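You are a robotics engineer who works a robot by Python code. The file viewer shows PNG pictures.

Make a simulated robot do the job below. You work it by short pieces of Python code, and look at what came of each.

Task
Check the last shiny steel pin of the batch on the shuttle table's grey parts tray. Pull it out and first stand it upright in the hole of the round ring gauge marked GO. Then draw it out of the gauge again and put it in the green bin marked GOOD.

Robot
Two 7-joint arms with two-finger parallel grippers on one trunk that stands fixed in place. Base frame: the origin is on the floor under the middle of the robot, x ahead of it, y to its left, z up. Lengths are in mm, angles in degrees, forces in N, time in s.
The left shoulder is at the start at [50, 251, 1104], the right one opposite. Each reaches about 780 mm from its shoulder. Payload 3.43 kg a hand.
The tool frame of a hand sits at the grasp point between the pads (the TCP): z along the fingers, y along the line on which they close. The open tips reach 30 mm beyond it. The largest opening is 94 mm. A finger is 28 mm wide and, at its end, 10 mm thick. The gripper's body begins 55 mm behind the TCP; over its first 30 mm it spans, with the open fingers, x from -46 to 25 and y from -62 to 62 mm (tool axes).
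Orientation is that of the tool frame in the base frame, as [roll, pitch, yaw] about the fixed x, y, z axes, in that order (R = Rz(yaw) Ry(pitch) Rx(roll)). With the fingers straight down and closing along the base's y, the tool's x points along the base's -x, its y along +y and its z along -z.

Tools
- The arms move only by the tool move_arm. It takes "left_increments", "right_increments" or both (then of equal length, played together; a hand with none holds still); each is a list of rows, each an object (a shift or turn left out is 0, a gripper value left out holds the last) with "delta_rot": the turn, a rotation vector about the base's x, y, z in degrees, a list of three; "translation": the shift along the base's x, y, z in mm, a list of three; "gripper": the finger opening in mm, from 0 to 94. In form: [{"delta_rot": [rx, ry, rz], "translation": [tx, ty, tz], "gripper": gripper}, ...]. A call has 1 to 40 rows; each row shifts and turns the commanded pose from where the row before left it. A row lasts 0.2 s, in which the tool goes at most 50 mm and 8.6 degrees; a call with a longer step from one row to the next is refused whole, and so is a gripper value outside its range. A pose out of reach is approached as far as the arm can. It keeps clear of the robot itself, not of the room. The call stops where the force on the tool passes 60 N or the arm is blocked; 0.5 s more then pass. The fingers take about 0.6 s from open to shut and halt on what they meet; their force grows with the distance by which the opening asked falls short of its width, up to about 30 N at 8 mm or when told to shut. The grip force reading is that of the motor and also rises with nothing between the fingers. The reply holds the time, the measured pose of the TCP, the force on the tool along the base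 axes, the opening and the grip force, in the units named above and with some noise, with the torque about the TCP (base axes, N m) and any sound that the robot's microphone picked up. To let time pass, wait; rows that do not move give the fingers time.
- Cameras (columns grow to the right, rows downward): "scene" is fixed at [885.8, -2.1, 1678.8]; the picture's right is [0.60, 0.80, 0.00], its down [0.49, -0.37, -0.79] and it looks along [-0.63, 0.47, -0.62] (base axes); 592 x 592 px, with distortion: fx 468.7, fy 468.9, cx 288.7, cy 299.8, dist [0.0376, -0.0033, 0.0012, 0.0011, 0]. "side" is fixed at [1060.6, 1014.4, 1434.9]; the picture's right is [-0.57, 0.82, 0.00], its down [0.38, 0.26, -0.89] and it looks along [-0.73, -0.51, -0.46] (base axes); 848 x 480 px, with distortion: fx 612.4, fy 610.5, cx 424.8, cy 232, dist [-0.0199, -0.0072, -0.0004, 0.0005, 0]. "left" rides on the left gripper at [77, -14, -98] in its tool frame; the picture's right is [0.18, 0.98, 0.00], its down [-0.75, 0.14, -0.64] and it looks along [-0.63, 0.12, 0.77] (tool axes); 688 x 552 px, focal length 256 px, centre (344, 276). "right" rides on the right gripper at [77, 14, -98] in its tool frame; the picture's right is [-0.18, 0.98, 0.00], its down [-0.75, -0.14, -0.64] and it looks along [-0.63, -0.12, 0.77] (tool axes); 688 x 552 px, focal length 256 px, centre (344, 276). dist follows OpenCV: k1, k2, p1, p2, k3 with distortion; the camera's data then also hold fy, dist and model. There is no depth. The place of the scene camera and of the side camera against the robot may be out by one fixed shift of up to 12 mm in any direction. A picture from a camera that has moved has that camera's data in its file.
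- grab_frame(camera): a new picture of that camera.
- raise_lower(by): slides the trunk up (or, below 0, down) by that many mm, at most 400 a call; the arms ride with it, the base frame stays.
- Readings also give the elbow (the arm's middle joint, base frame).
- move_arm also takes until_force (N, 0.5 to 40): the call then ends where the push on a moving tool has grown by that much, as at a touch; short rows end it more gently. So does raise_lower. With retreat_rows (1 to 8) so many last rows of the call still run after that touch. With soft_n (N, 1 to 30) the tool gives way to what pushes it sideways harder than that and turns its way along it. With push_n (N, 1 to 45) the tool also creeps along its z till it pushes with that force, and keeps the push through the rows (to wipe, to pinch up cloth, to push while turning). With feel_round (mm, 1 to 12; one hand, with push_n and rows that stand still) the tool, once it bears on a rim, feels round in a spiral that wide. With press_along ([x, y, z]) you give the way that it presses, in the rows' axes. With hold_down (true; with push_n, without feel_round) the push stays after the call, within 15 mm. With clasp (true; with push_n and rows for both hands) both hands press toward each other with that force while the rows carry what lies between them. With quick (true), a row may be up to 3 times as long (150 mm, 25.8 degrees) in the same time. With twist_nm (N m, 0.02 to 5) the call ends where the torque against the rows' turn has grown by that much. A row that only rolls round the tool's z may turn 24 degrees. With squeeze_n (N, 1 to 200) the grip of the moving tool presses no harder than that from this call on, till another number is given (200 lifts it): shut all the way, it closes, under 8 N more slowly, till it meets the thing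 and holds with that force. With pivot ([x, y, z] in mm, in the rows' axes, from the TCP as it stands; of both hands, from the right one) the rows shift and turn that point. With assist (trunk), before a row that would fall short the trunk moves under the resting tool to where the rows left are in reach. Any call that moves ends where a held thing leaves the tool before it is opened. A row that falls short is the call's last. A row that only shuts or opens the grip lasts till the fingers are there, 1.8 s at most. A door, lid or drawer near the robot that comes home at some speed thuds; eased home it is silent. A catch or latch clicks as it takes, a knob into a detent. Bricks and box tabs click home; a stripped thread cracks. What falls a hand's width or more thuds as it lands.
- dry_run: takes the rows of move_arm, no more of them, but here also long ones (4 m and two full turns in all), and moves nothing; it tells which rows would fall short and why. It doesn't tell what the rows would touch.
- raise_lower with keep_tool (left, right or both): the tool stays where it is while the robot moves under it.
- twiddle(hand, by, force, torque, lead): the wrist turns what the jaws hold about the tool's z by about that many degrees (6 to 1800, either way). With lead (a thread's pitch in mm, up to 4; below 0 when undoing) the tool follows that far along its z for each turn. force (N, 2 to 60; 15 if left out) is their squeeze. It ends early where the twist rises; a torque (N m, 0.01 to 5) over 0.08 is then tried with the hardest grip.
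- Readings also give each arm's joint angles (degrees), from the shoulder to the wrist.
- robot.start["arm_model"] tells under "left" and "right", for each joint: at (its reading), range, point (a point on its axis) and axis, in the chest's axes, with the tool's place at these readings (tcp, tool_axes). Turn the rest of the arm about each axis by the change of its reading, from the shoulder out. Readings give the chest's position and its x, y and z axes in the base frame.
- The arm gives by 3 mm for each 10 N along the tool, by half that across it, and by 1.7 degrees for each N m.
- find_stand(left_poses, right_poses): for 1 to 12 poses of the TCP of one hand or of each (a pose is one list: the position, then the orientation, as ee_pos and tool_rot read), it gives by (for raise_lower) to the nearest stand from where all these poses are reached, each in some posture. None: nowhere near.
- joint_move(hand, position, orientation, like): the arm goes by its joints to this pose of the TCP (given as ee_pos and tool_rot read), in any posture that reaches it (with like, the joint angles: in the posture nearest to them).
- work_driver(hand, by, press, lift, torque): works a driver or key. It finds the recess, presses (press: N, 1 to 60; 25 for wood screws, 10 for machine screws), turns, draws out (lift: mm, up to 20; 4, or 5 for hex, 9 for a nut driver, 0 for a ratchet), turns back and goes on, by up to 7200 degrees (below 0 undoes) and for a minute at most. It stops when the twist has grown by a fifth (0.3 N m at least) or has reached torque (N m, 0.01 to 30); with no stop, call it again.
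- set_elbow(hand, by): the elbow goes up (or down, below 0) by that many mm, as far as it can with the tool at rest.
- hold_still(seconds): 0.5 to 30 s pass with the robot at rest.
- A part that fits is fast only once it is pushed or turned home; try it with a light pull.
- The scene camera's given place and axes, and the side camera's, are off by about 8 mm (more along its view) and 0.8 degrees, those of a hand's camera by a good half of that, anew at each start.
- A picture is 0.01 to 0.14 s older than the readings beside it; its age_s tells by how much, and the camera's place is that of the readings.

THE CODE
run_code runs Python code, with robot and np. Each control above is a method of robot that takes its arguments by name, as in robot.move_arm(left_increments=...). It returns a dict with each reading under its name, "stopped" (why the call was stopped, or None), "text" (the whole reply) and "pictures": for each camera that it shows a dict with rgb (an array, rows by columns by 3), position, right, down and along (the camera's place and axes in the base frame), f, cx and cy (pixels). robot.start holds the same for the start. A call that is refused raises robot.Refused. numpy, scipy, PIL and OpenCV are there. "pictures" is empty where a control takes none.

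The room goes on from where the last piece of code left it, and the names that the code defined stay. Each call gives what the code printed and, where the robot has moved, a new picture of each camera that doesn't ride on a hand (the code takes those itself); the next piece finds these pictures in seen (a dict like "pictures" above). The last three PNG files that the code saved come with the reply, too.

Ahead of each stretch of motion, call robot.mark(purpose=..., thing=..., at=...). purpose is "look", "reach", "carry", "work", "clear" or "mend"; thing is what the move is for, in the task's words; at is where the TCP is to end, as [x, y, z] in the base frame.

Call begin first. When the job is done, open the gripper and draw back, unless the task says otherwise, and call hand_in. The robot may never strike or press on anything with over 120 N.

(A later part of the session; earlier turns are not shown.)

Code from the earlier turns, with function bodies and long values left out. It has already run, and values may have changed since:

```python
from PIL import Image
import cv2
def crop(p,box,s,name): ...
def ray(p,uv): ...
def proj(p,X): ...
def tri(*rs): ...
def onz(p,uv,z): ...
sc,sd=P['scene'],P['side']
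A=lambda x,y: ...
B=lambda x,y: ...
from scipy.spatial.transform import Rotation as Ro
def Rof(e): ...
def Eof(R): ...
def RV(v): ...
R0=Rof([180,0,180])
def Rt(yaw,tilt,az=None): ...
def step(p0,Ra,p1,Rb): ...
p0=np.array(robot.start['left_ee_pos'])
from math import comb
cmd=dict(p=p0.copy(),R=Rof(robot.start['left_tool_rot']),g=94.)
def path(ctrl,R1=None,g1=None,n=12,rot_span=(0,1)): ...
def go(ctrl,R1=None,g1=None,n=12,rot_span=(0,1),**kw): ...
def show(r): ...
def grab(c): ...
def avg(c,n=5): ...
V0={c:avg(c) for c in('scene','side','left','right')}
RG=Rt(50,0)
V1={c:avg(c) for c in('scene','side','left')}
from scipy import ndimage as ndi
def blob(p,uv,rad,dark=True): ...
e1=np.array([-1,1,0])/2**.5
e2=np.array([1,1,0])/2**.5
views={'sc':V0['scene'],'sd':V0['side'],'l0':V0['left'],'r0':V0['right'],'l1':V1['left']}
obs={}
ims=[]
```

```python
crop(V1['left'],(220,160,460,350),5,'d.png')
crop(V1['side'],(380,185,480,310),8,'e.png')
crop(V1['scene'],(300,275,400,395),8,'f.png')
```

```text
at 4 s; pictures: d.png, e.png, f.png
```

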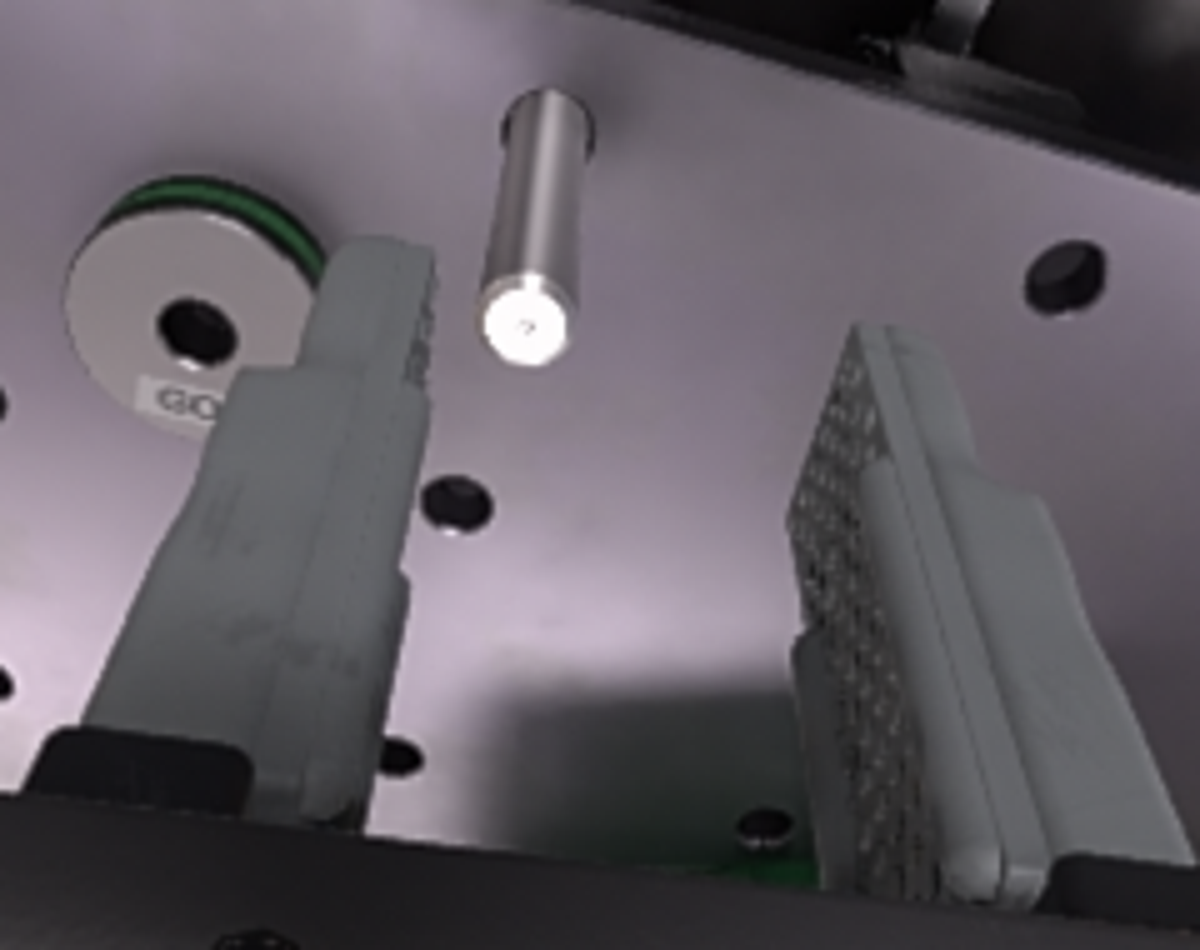

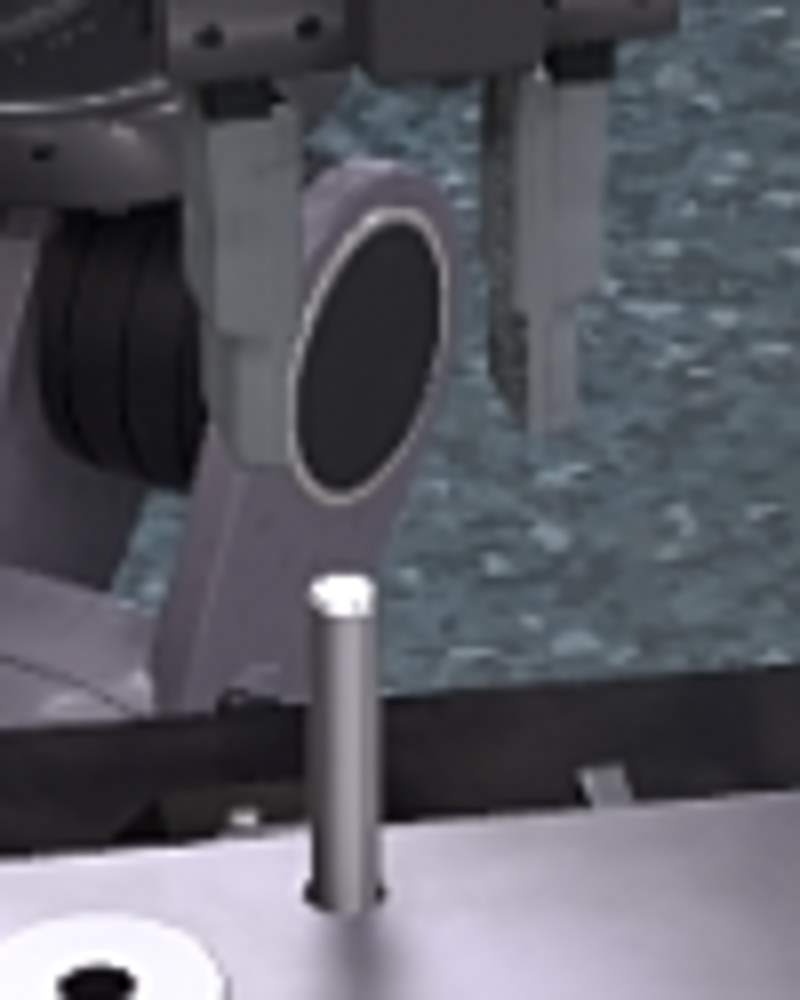

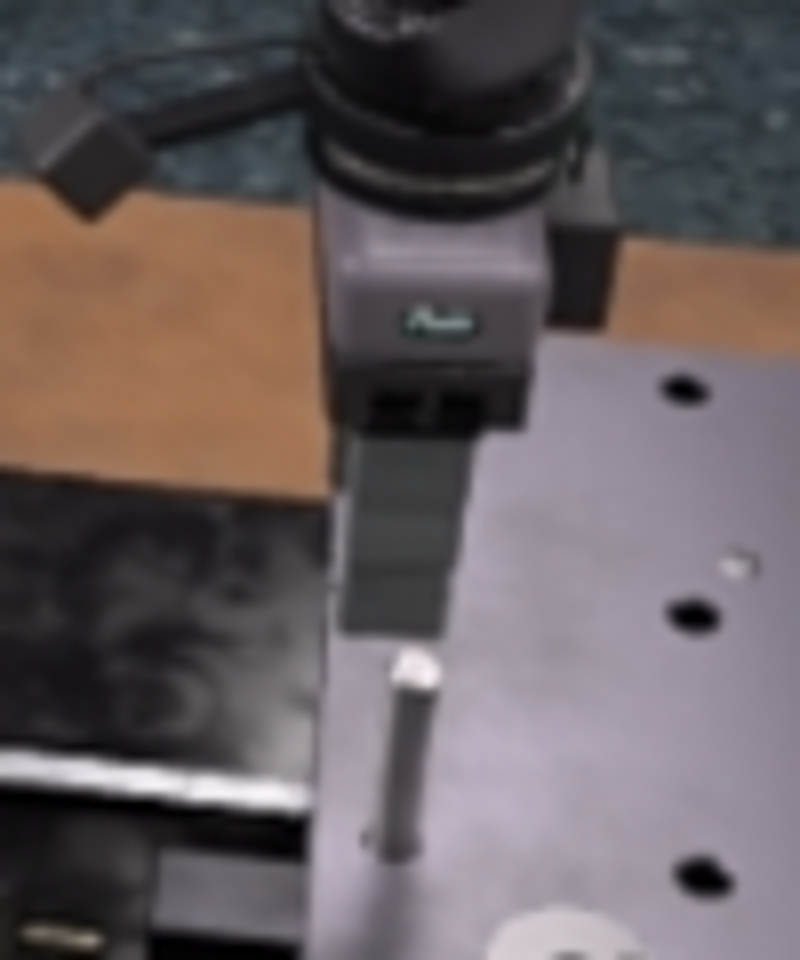

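```python
from scipy.optimize import least_squares
for k in [(0,0),(0,3),(2,2),(2,3),(1,2)]:obs['l1'].pop(k,None)
for k in [(2,1),(2,2)]:obs['l0'].pop(k,None)
for k in [(1,4),(2,4),(0,3)]:obs['sd'].pop(k,None)
obs['sc'].pop((1,2),None)
c2=lambda x,y,ox=0,oy=0,s=2:np.array([ox+x/s-.5,oy+y/s-.5])
obs['l1'][(-2,0)]=c2(130,226);obs['l1'][(-1,0)]=c2(417,305.5)
obs['l1'][(1,0)]=blob(views['l1'],c2(866,431),16);obs['l1'][(2,0)]=blob(views['l1'],c2(1046,481),16)
obs['l0'][(2,0)]=blob(views['l0'],c2(676+423,300+121),8);obs['l0'][(2,1)]=blob(views['l0'],c2(676+434,300+184),8)
obs['r0'][(-1,0)]=blob(views['r0'],c2(900+319,300+108),9)
for k in obs: obs[k]={a:b for a,b in obs[k].items() if b is not None}
D=lambda x,y:c2(x,y,220,160,5);E=lambda x,y:c2(x,y,380,185,8);F=lambda x,y:c2(x,y,300,275,8)
# tool pose from the averaged camera pose
ps=robot.start['pictures']['left'];Rs=Rof(robot.start['left_tool_rot'])
def camR(p):
    M=np.stack([p['right'],p['down'],p['along']],1);u,_,vt=np.linalg.svd(M);return u@vt
Rtc=Rs.T@camR(ps);ttc=Rs.T@(ps['position']-p0);print(ttc)
def toolpose(p):
    R=camR(p)@Rtc.T;return p['position']-R@ttc,R
T0=toolpose(V0['left']);T1=toolpose(V1['left']);print(T1[0],Eof(T1[1]))
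fing=[('l1',T1,(14,-22.2,30),D(435,248)),('l1',T1,(14,22.2,30),D(857,323)),('l1',T1,(-14,22.2,30),D(787,520)),
('sd',T1,(-14,22.2,30),E(530,436)),('sd',T1,(14,22.2,30),E(490,378)),('sd',T1,(-14,-22.2,30),E(290,465)),
('sc',T1,(14,-32.2,30),F(340,634)),('sc',T1,(-14,-32.2,30),F(444,638)),
('sd',T0,(-14,-47,30),c2(781,223,190,0,5)),('sd',T0,(14,-47,30),c2(838,215,190,0,5)),('sd',T0,(-14,57,30),c2(1008,256,190,0,5)),('sd',T0,(14,57,30),c2(1066,247,190,0,5)),
('sc',T0,(14,47,30),c2(447,760,110,90,5)),('sc',T0,(-14,47,30),c2(482,792,110,90,5))]
pts={'top':{'sc':A(288,256),'sd':B(565,126),'l1':D(526,327)},'gauge':{'sc':A(465,603),'sd':B(289,568),'l1':D(197,334),'r0':c2(613,606,560,100,6)}}
grp=lambda k:{'sc':0,'sd':1,'r0':3}.get(k,2)
def corr(p,d):
    q=dict(p);R=camR(p);q['position']=p['position']+R@d[:3];R=R@RV(d[3:]);q['right'],q['down'],q['along']=R.T;return q
def hole(x,i,j):
    th=np.radians(x[27]);return x[24:27]+i*x[28]*np.array([-np.sin(th),np.cos(th),0])+j*x[29]*np.array([np.cos(th),np.sin(th),0])
def res(x,rep=False):
    r=[];C={k:corr(p,x[6*grp(k):6*grp(k)+6]) for k,p in views.items()}
    for k in obs:
        e=proj(C[k],[hole(x,*ij) for ij in obs[k]])-np.array(list(obs[k].values()));r+=list(e.ravel()/(.3 if k in('sc','sd') else .6))
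        if rep:print(k,np.sqrt((e**2).mean()).round(2))
    for k,T,q,uv in fing:
        q=np.array(q,float);q[0]*=x[36]/14;q[2]=x[37]
        e=proj(C[k],T[0]+T[1]@q)[0]-uv;r+=list(e/(1.5 if k[0]=='l' else .7))
        if rep:print('f',k,e.round(1))
    for n,nm in enumerate(pts):
        for k,uv in pts[nm].items():
            e=proj(C[k],x[30+3*n:33+3*n])[0]-uv;r+=list(e/.5)
            if rep:print(nm,k,e.round(1))
    for g in range(4):r+=list(x[6*g:6*g+3]/(9 if g<2 else 3))+list(x[6*g+3:6*g+6]/(.6 if g<2 else .35))
    r+=[(x[36]-14)/1.5,(x[37]-30)/.7]
    return np.array(r)
x0=np.r_[np.zeros(24),389,538,888,45,105,86,389,538,958,462,532,906,14,30]
s=least_squares(res,x0,loss='soft_l1');X=s.x;res(X,True)
print(X[:24].reshape(4,6).round(2));print(X[24:].round(2));print(np.sqrt(np.diag(np.linalg.inv(s.jac.T@s.jac)))[24:].round(2))
```

```text
[ 77.3        -13.02841412 -98.32288862]
[ 391.0786002   538.06491678 1018.49951711] [ 1.79873196e+02 -1.53447129e-01 -1.30091271e+02]
sc 0.06
sd 0.06
l0 0.1
r0 0.18
l1 0.19
f l1 [1.5 0.6]
f l1 [-2.2 -0.5]
f l1 [-1.3 -0.4]
f sd [-0.8 -0. ]
f sd [-0.8 -1. ]
f sd [0.6 0. ]
f sc [-0.1  0.1]
f sc [0.4 0.2]
f sd [1.8 0.6]
f sd [ 0.4 -0.2]
f sd [1.5 0.4]
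f sd [-0.5 -0.4]
f sc [-0.3  0.1]
f sc [0.2 0.1]
top sc [ 0.2 -0.1]
top sd [ 0.2 -0.1]
top l1 [-0.1 -0.1]
gauge sc [ 0. -0.]
gauge sd [-0.1 -0. ]
gauge l1 [ 0.1 -0. ]
gauge r0 [-0.   0.2]
[[-5.51  3.19  4.67 -0.18  0.93 -0.04]
 [-7.78  6.17  5.12 -0.33 -0.28 -0.12]
 [-1.08 -1.07  1.64 -0.2  -0.15  0.16]
 [ 0.58 -1.92  0.75  0.03 -0.29  0.15]]
[406.36 538.08 888.65  44.59 102.61  85.07 406.79 538.39 957.92 478.24
 532.69 905.38  13.85  29.73]
[0.55 0.55 1.03 0.12 0.26 0.2  0.66 0.67 1.14 0.73 0.74 1.14 0.47 0.75]
at 4 s; pictures: none, as the robot has not moved
```

```python
g=robot.grab_frame(camera='left');print(g['text'],g['taken'])
for _ in range(5):print(grab('left')['position'])
print(V1['left']['position'],V0['left']['position'],ps['position'])
ttc=np.array([77.2,-14.,-98.])
T0=toolpose(V0['left']);T1=toolpose(V1['left']);print(T0[0],T1[0],cmd['p'])
fing=[(k,(T1 if T[0][2]<1100 else T0),q,uv) for k,T,q,uv in fing]
s=least_squares(res,X,loss='soft_l1');X=s.x;print(X[24:].round(2))
C={k:corr(p,X[6*grp(k):6*grp(k)+6]) for k,p in views.items()}
BIN=[]
for n,a,b in [('b1',(412.9,304),(587,297)),('b2',(466,296),(672,354)),('b3',(513,349),(548,414)),('b4',(452,361),(472,341))]:
    t=tri(ray(C['sc'],a),ray(C['sd'],b));BIN.append(t[0]);print(n,t)
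BIN=np.array(BIN);print(BIN.mean(0))
print('pin dia',np.linalg.norm(onz(C['l1'],D(478,305),956)-onz(C['l1'],D(578,320),956)))
print('tray hole',np.linalg.norm(onz(C['l1'],D(501,128),888.6)-onz(C['l1'],D(597,140),888.6)))
print('gauge hole',np.linalg.norm(onz(C['l1'],D(157,326),905.4)-onz(C['l1'],D(237,340),905.4)))
```

```text
taken 
[ 351.6  470.6 1117. ]
[ 351.6  470.6 1117. ]
[ 351.6  470.6 1117. ]
[ 351.6  470.6 1117. ]
[ 351.6  470.6 1117. ]
[ 351.6  470.6 1117. ] [ 119.3  265.3 1341. ] [ 119.3  265.3 1341. ]
[ 196.5         279.47102086 1243.02458386] [ 390.27202666  538.61432752 1018.82482184] [ 389.  538. 1020.]
[405.66 538.54 889.19  44.62 102.46  84.96 406.08 538.89 958.37 477.43
 533.2  905.9   13.8   29.75]
b1 (array([362.5, 784.3, 958.8]), [0.1, 0.1])
b2 (array([419.8, 914.8, 958.4]), [0.2, 0.2])
b3 (array([595.8, 836.2, 959. ]), [0.5, 0.5])
b4 (array([536.6, 705.1, 956.8]), [1.7, 1.7])
[478.675 810.1   958.25 ]
pin dia 13.898272957007153
tray hole 17.22395301616822
gauge hole 14.415764090307139
at 4 s; pictures: none, as the robot has not moved
```

```python
PG=np.array([404.6,538.1,951.5])
robot.mark(purpose='reach',thing='steel pin',at=PG.tolist())
r2=go([[404.6,538.1,1010],[404.6,538.1,995],PG],n=7)
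V2={c:avg(c) for c in('scene','side','left')}
crop(V2['left'],(220,130,480,350),4.5,'d.png')
crop(V2['side'],(370,215,480,330),8,'e.png')
crop(V2['scene'],(300,300,400,420),8,'f.png')
T2=toolpose(V2['left']);print(T2[0])
```

```text
clock: 5.5
left_ee_pos: [405.9, 537.6, 951.7]
left_tool_rot: [-179.9, -0.1, -130.0]
left_contact_force: [0.7, 0.3, -0.3]
left_wrist_torque: [-0.04, 0.0, 0.03]
left_grip_width: 44.4
left_grip_force: 0.0
left_joint angles: [-26.4, 117.1, 7.6, 85.1, -62.9, 72.7, -131.0]
left_elbow: [129.0, 515.3, 1219.0]
left joints allow a turn about the tool's z of: [40.0, -330.0]
trunk travel left (down, up): [-319.0, 113.0]
chest position: [-0.3, -0.8, 1103.9] 
stopped: None
[405.54996175 538.43275239 951.88958786]
at 6 s; pictures: scene, side, d.png, e.png, f.png
```

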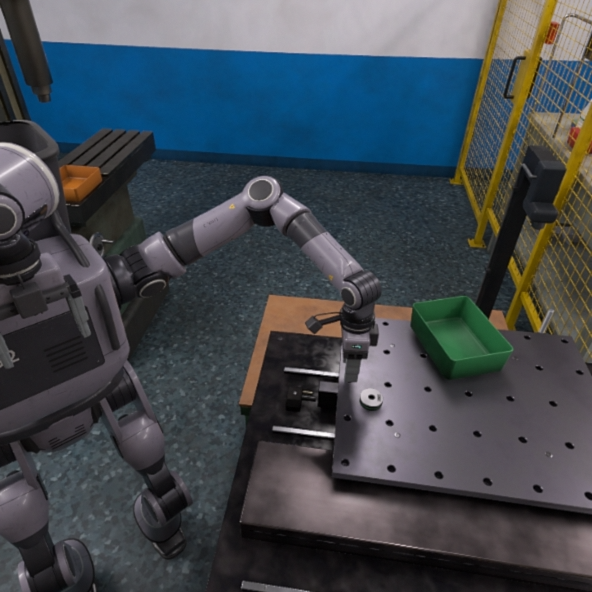

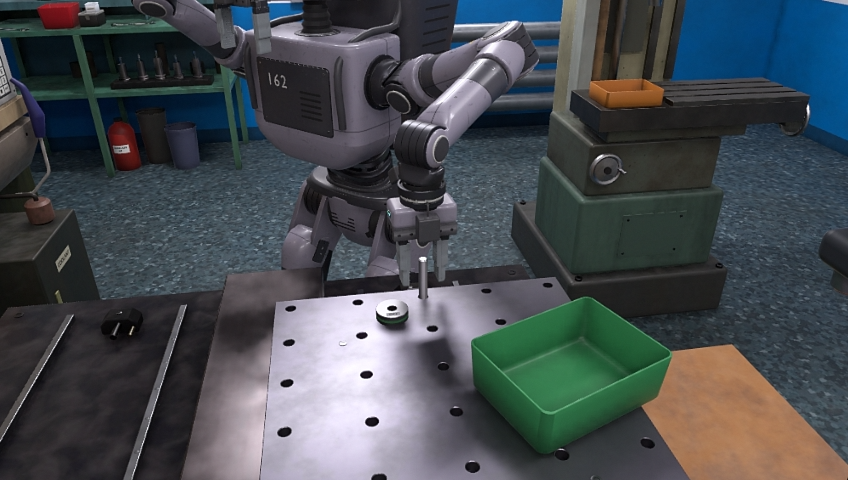

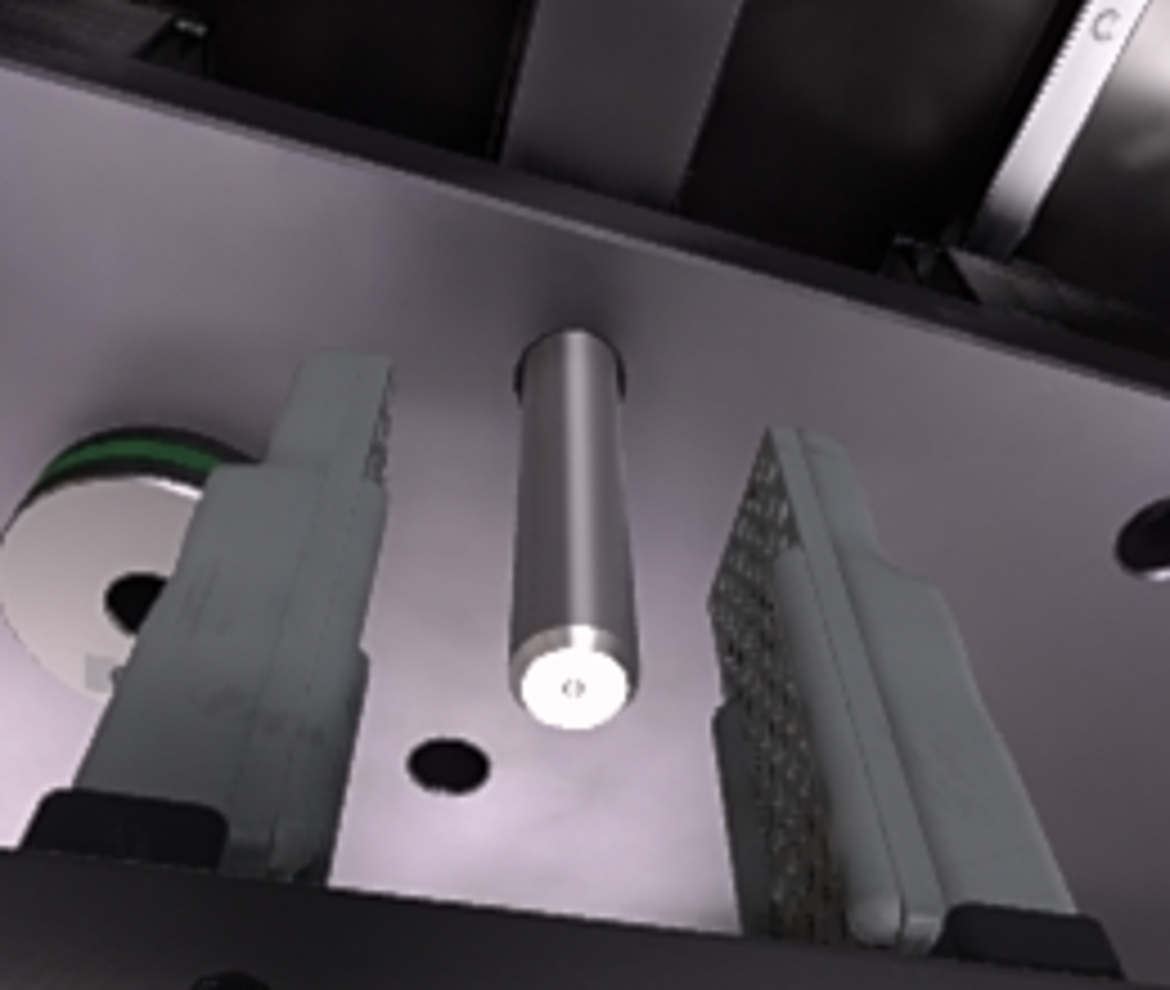

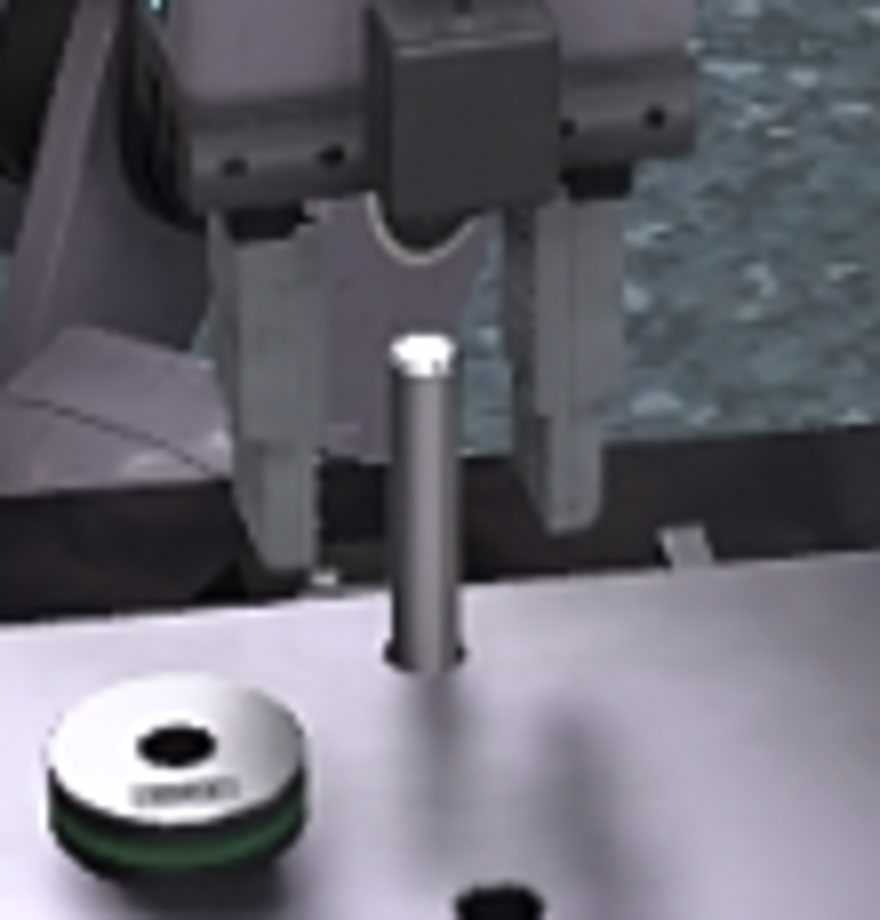

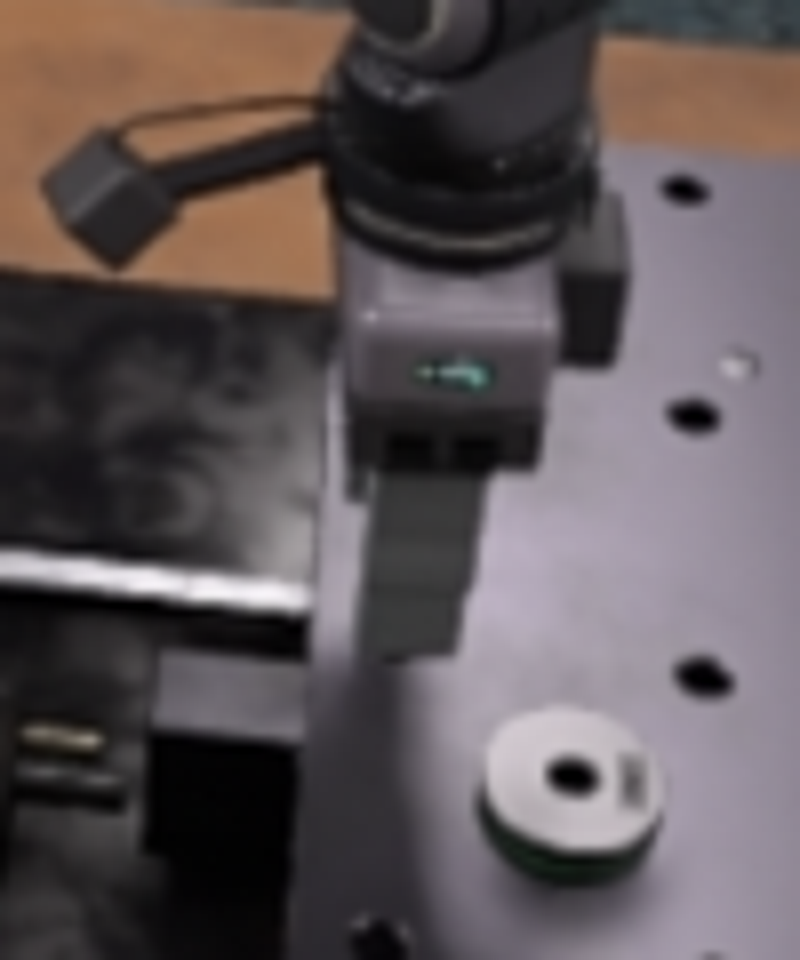

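```python
C2=corr(V2['left'],X[12:18]);G=lambda x,y:c2(x,y,220,130,4.5)
print(T2[1].T@(onz(C2,G(573,688),958.4)-T2[0]),T2[1].T@(onz(C2,G(571,384),889.2)-T2[0]))
r3=robot.move_arm(left_increments=[dict(gripper=0)]);show(r3)
V3={c:avg(c) for c in('side','left')}
crop(V3['left'],(220,130,480,350),4.5,'d.png')
crop(V3['side'],(370,215,480,330),8,'e.png')
```

```text
[-1.38011181  1.39540172 -6.51063285] [-1.61945863  1.46287912 62.68951496]
clock: 6.3
left_ee_pos: [405.7, 538.0, 951.6]
left_tool_rot: [180.0, -0.1, -130.0]
left_contact_force: [-0.8, -0.2, -1.2]
left_mean force: [-0.38, 0.6, 0.14]
left_wrist_torque: [0.04, 0.04, 0.01]
left_grip_width: 12.9
left_grip_force: 30.0
left_joint angles: [-26.4, 117.1, 7.6, 85.1, -62.9, 72.7, -131.0]
left_elbow: [129.0, 515.3, 1219.0]
left joints allow a turn about the tool's z of: [40.0, -330.0]
trunk travel left (down, up): [-319.0, 113.0]
chest position: [-0.3, -0.7, 1103.9] 
stopped: None
at 6 s; pictures: scene, side, d.png, e.png
```

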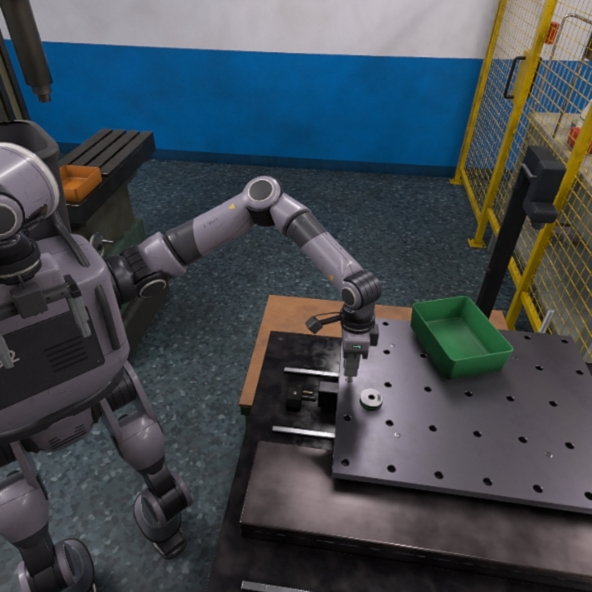

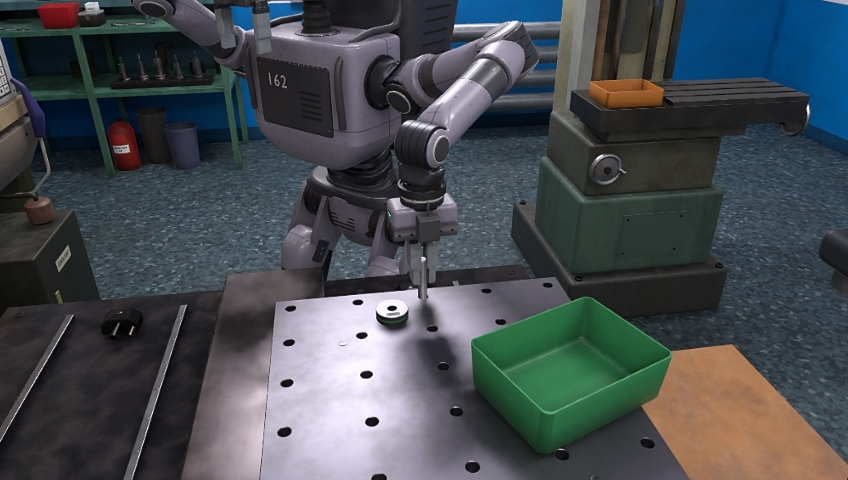

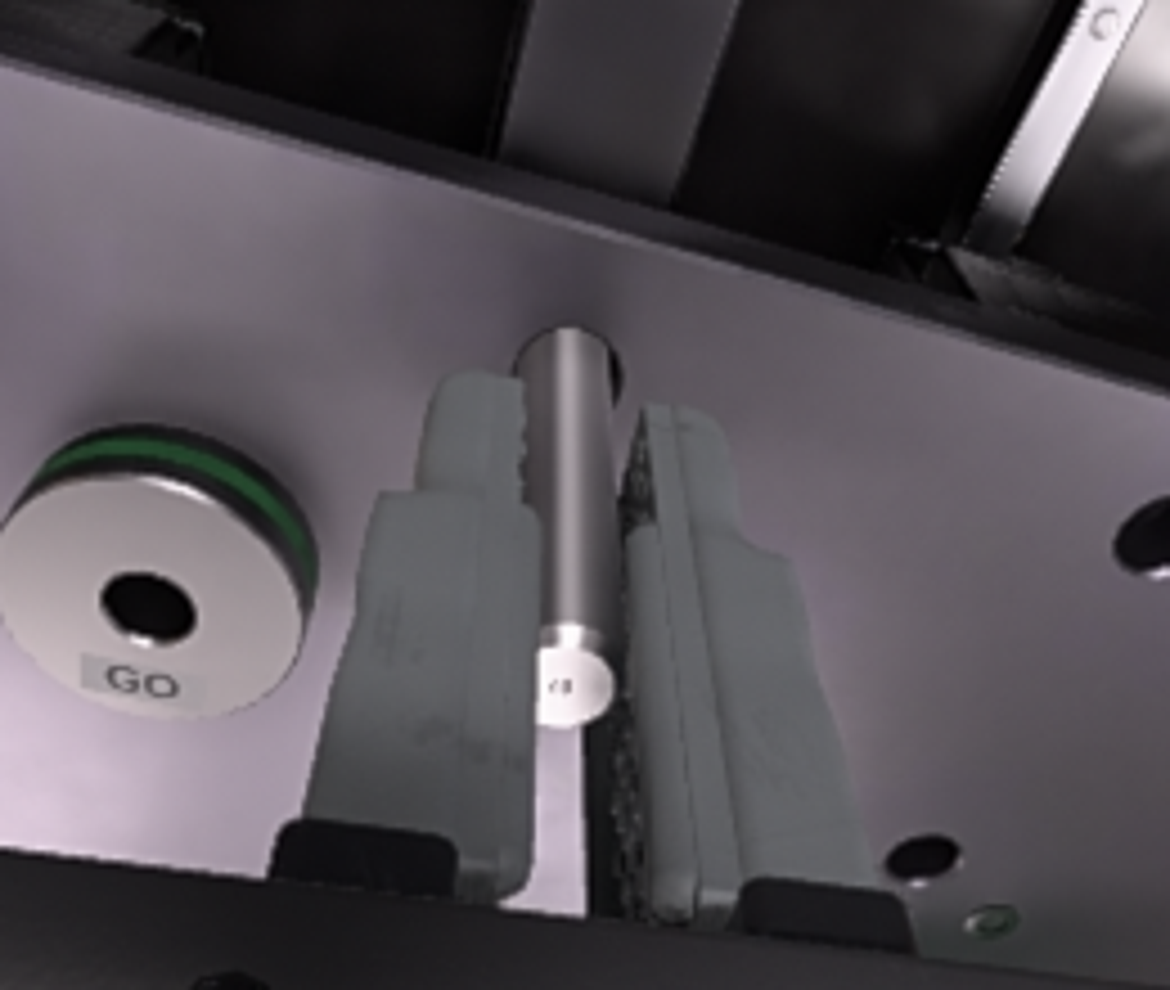

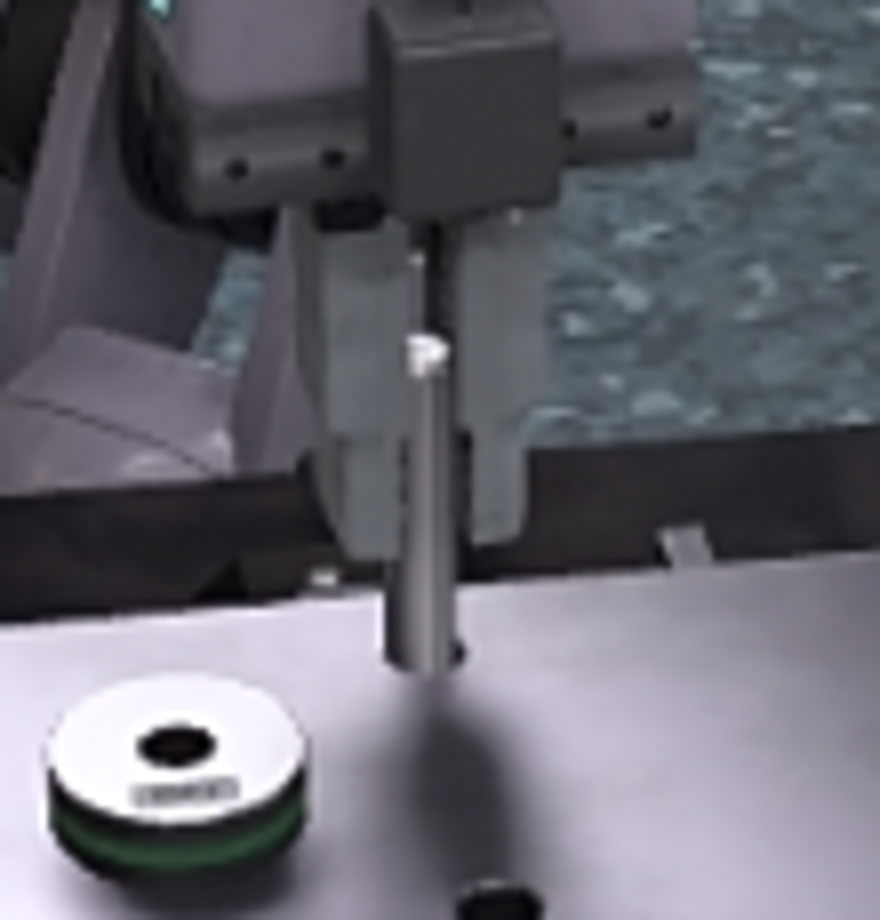

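```python
robot.mark(purpose='work',thing='steel pin',at=(PG+[0,0,48]).tolist())
r4=go([PG+[0,0,48]],n=7)
V4={c:avg(c) for c in('scene','side','left')}
crop(V4['left'],(220,130,480,350),4.5,'d.png')
crop(V4['side'],(370,215,480,330),8,'e.png')
crop(V4['scene'],(300,300,400,420),8,'f.png')
T4=toolpose(V4['left']);print(T4[0])
```

```text
clock: 8.1
left_ee_pos: [406.0, 538.6, 998.7]
left_tool_rot: [-179.9, 0.0, -130.0]
left_contact_force: [-0.1, -0.2, -1.4]
left_wrist_torque: [0.0, 0.01, 0.05]
left_grip_width: 12.9
left_grip_force: 29.8
left_joint angles: [-21.6, 119.1, 8.3, 82.8, -60.8, 79.2, -132.3]
left_elbow: [121.0, 510.6, 1230.6]
left joints allow a turn about the tool's z of: [40.0, -320.0]
trunk travel left (down, up): [-319.0, 113.0]
chest position: [-0.2, -0.7, 1103.9] 
stopped: None
[405.30590071 539.2036066  998.53074443]
at 8 s; pictures: scene, side, d.png, e.png, f.png
```

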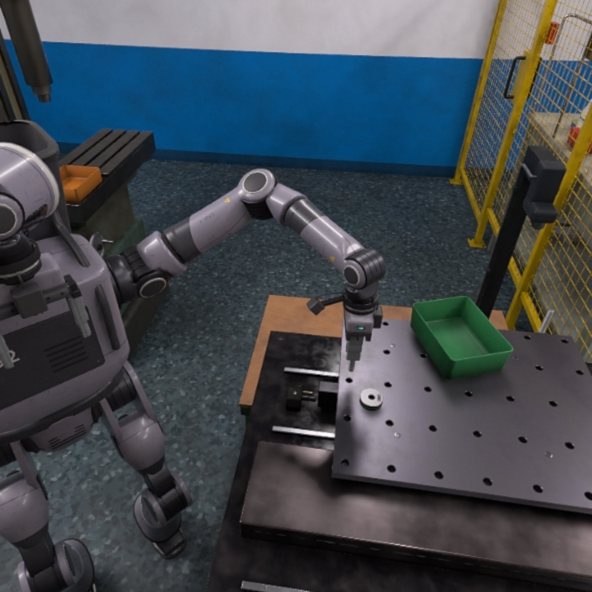

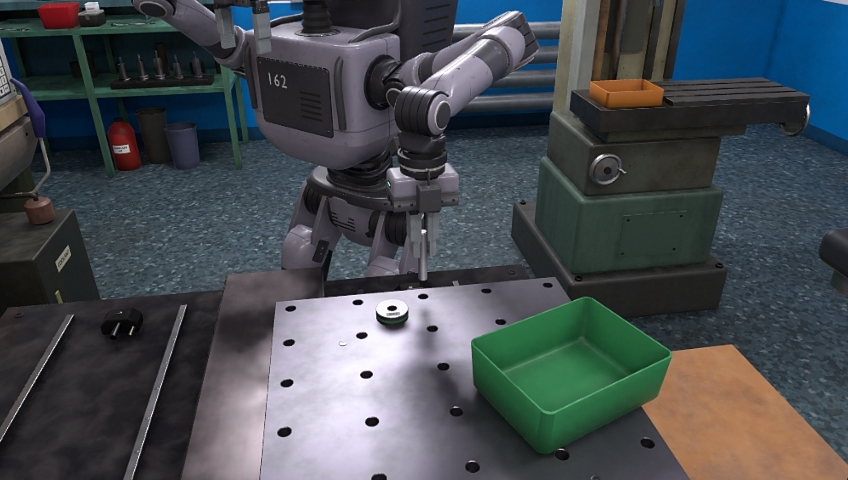

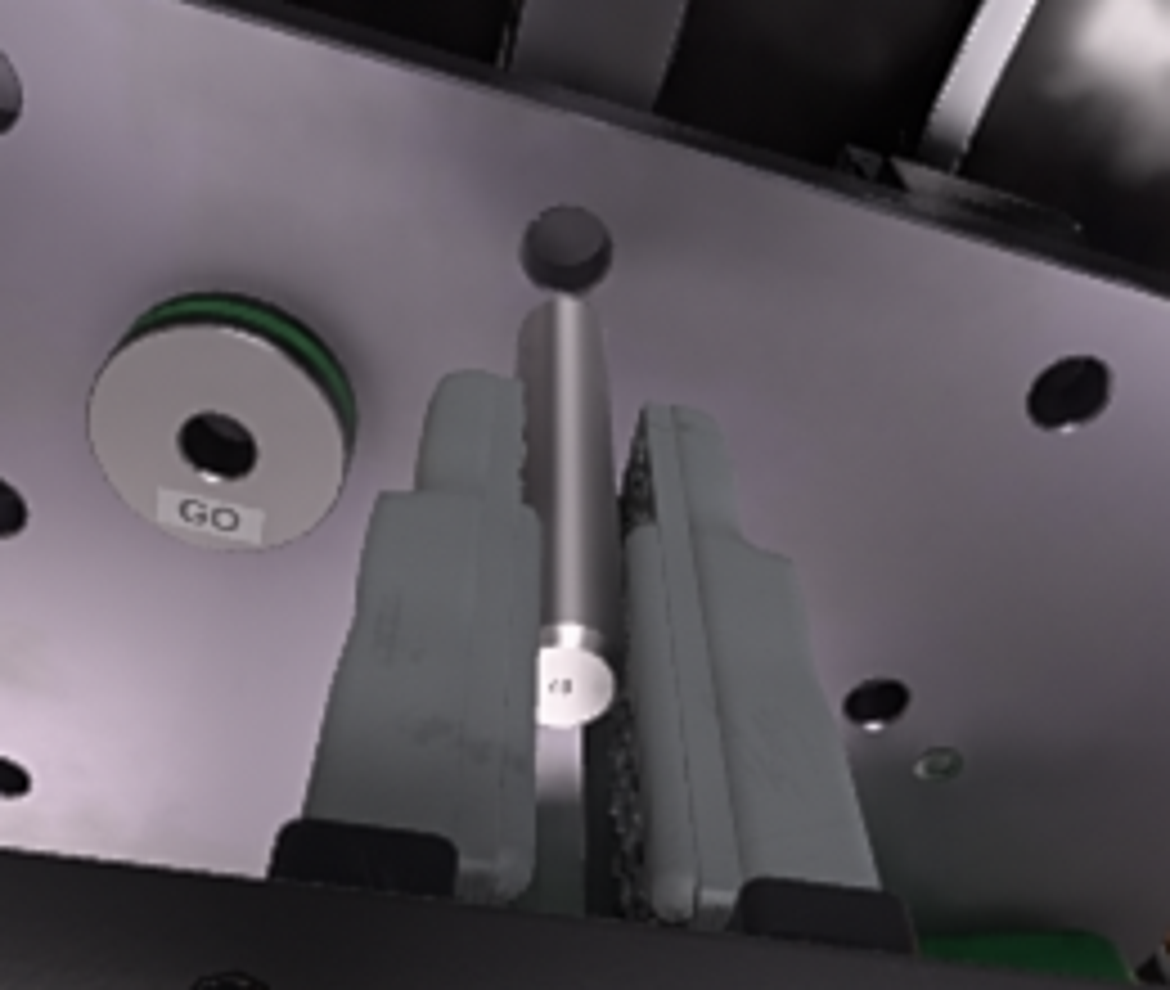

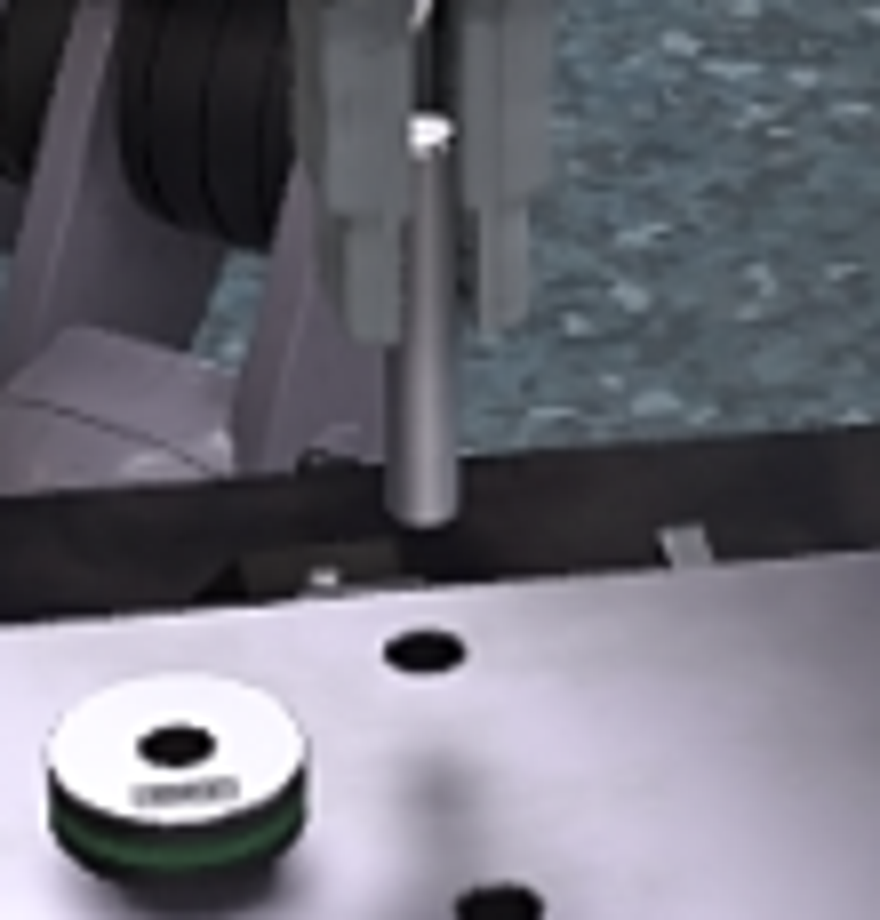

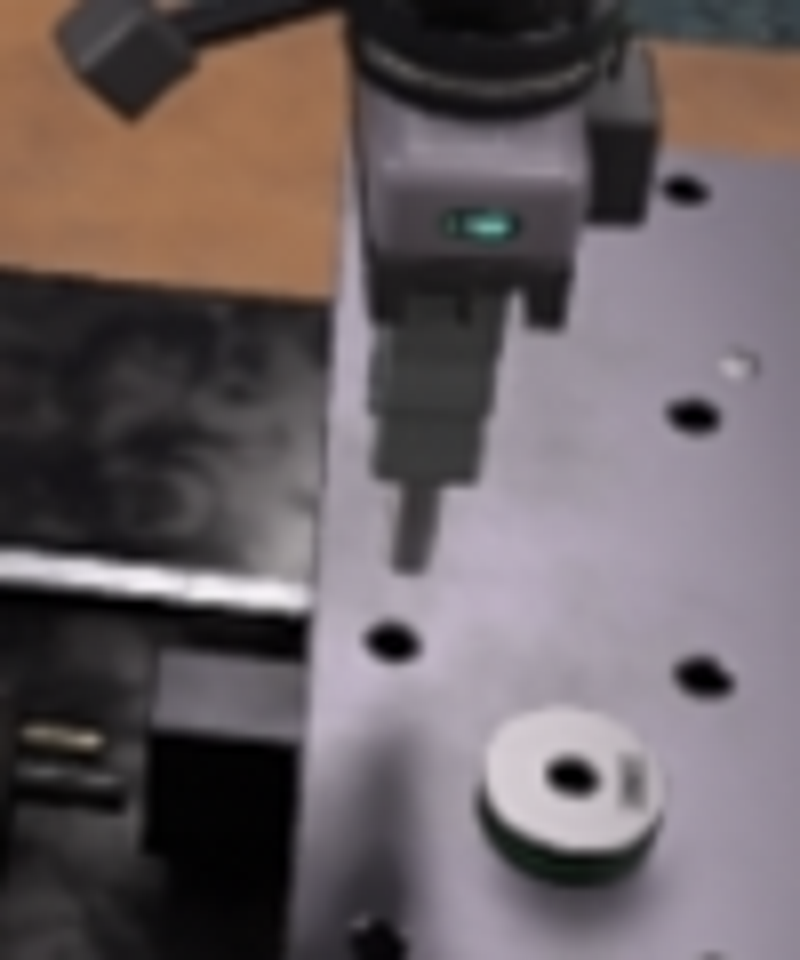

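```python
H=lambda x,y:c2(x,y,370,215,8);J=lambda x,y:c2(x,y,300,300,8)
print(tri(ray(C['sd'],H(423,511)),ray(C['sc'],J(411,560))))
C4=corr(V4['left'],X[12:18])
print(onz(C4,G(218,446),905.9),onz(C4,G(567,250),889.2))
PH=np.array([475.5,533.3,987.5])
robot.mark(purpose='carry',thing='steel pin to the GO ring gauge',at=[475.5,533.3,966])
r5=go([[474,533.4,1003],PH],n=7)
V5={c:avg(c) for c in('scene','side','left')}
crop(V5['left'],(295,150,395,250),10,'d.png')
crop(V5['side'],(362,270,422,330),15,'e.png')
crop(V5['scene'],(346,365,396,415),18,'f.png')
T5=toolpose(V5['left']);print(T5[0])
```

```text
(array([407.4, 539.5, 923.5]), [0.0, 0.0])
[475.29249158 533.07539521 905.9       ] [403.97160021 538.59855464 889.2       ]
clock: 9.8
left_ee_pos: [476.5, 530.9, 987.8]
left_tool_rot: [-179.9, -0.1, -130.0]
left_contact_force: [0.4, -0.3, -1.5]
left_wrist_torque: [-0.01, -0.02, -0.04]
left_grip_width: 12.9
left_grip_force: 29.9
left_joint angles: [-44.1, 129.4, 19.9, 64.7, -51.1, 77.0, -138.0]
left_elbow: [197.6, 475.9, 1231.5]
left joints allow a turn about the tool's z of: [40.0, -320.0]
trunk travel left (down, up): [-319.0, 113.0]
chest position: [-0.2, -0.7, 1103.9] 
stopped: None
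[476.73656736 531.82667921 987.18878126]
at 10 s; pictures: scene, side, d.png, e.png, f.png
```

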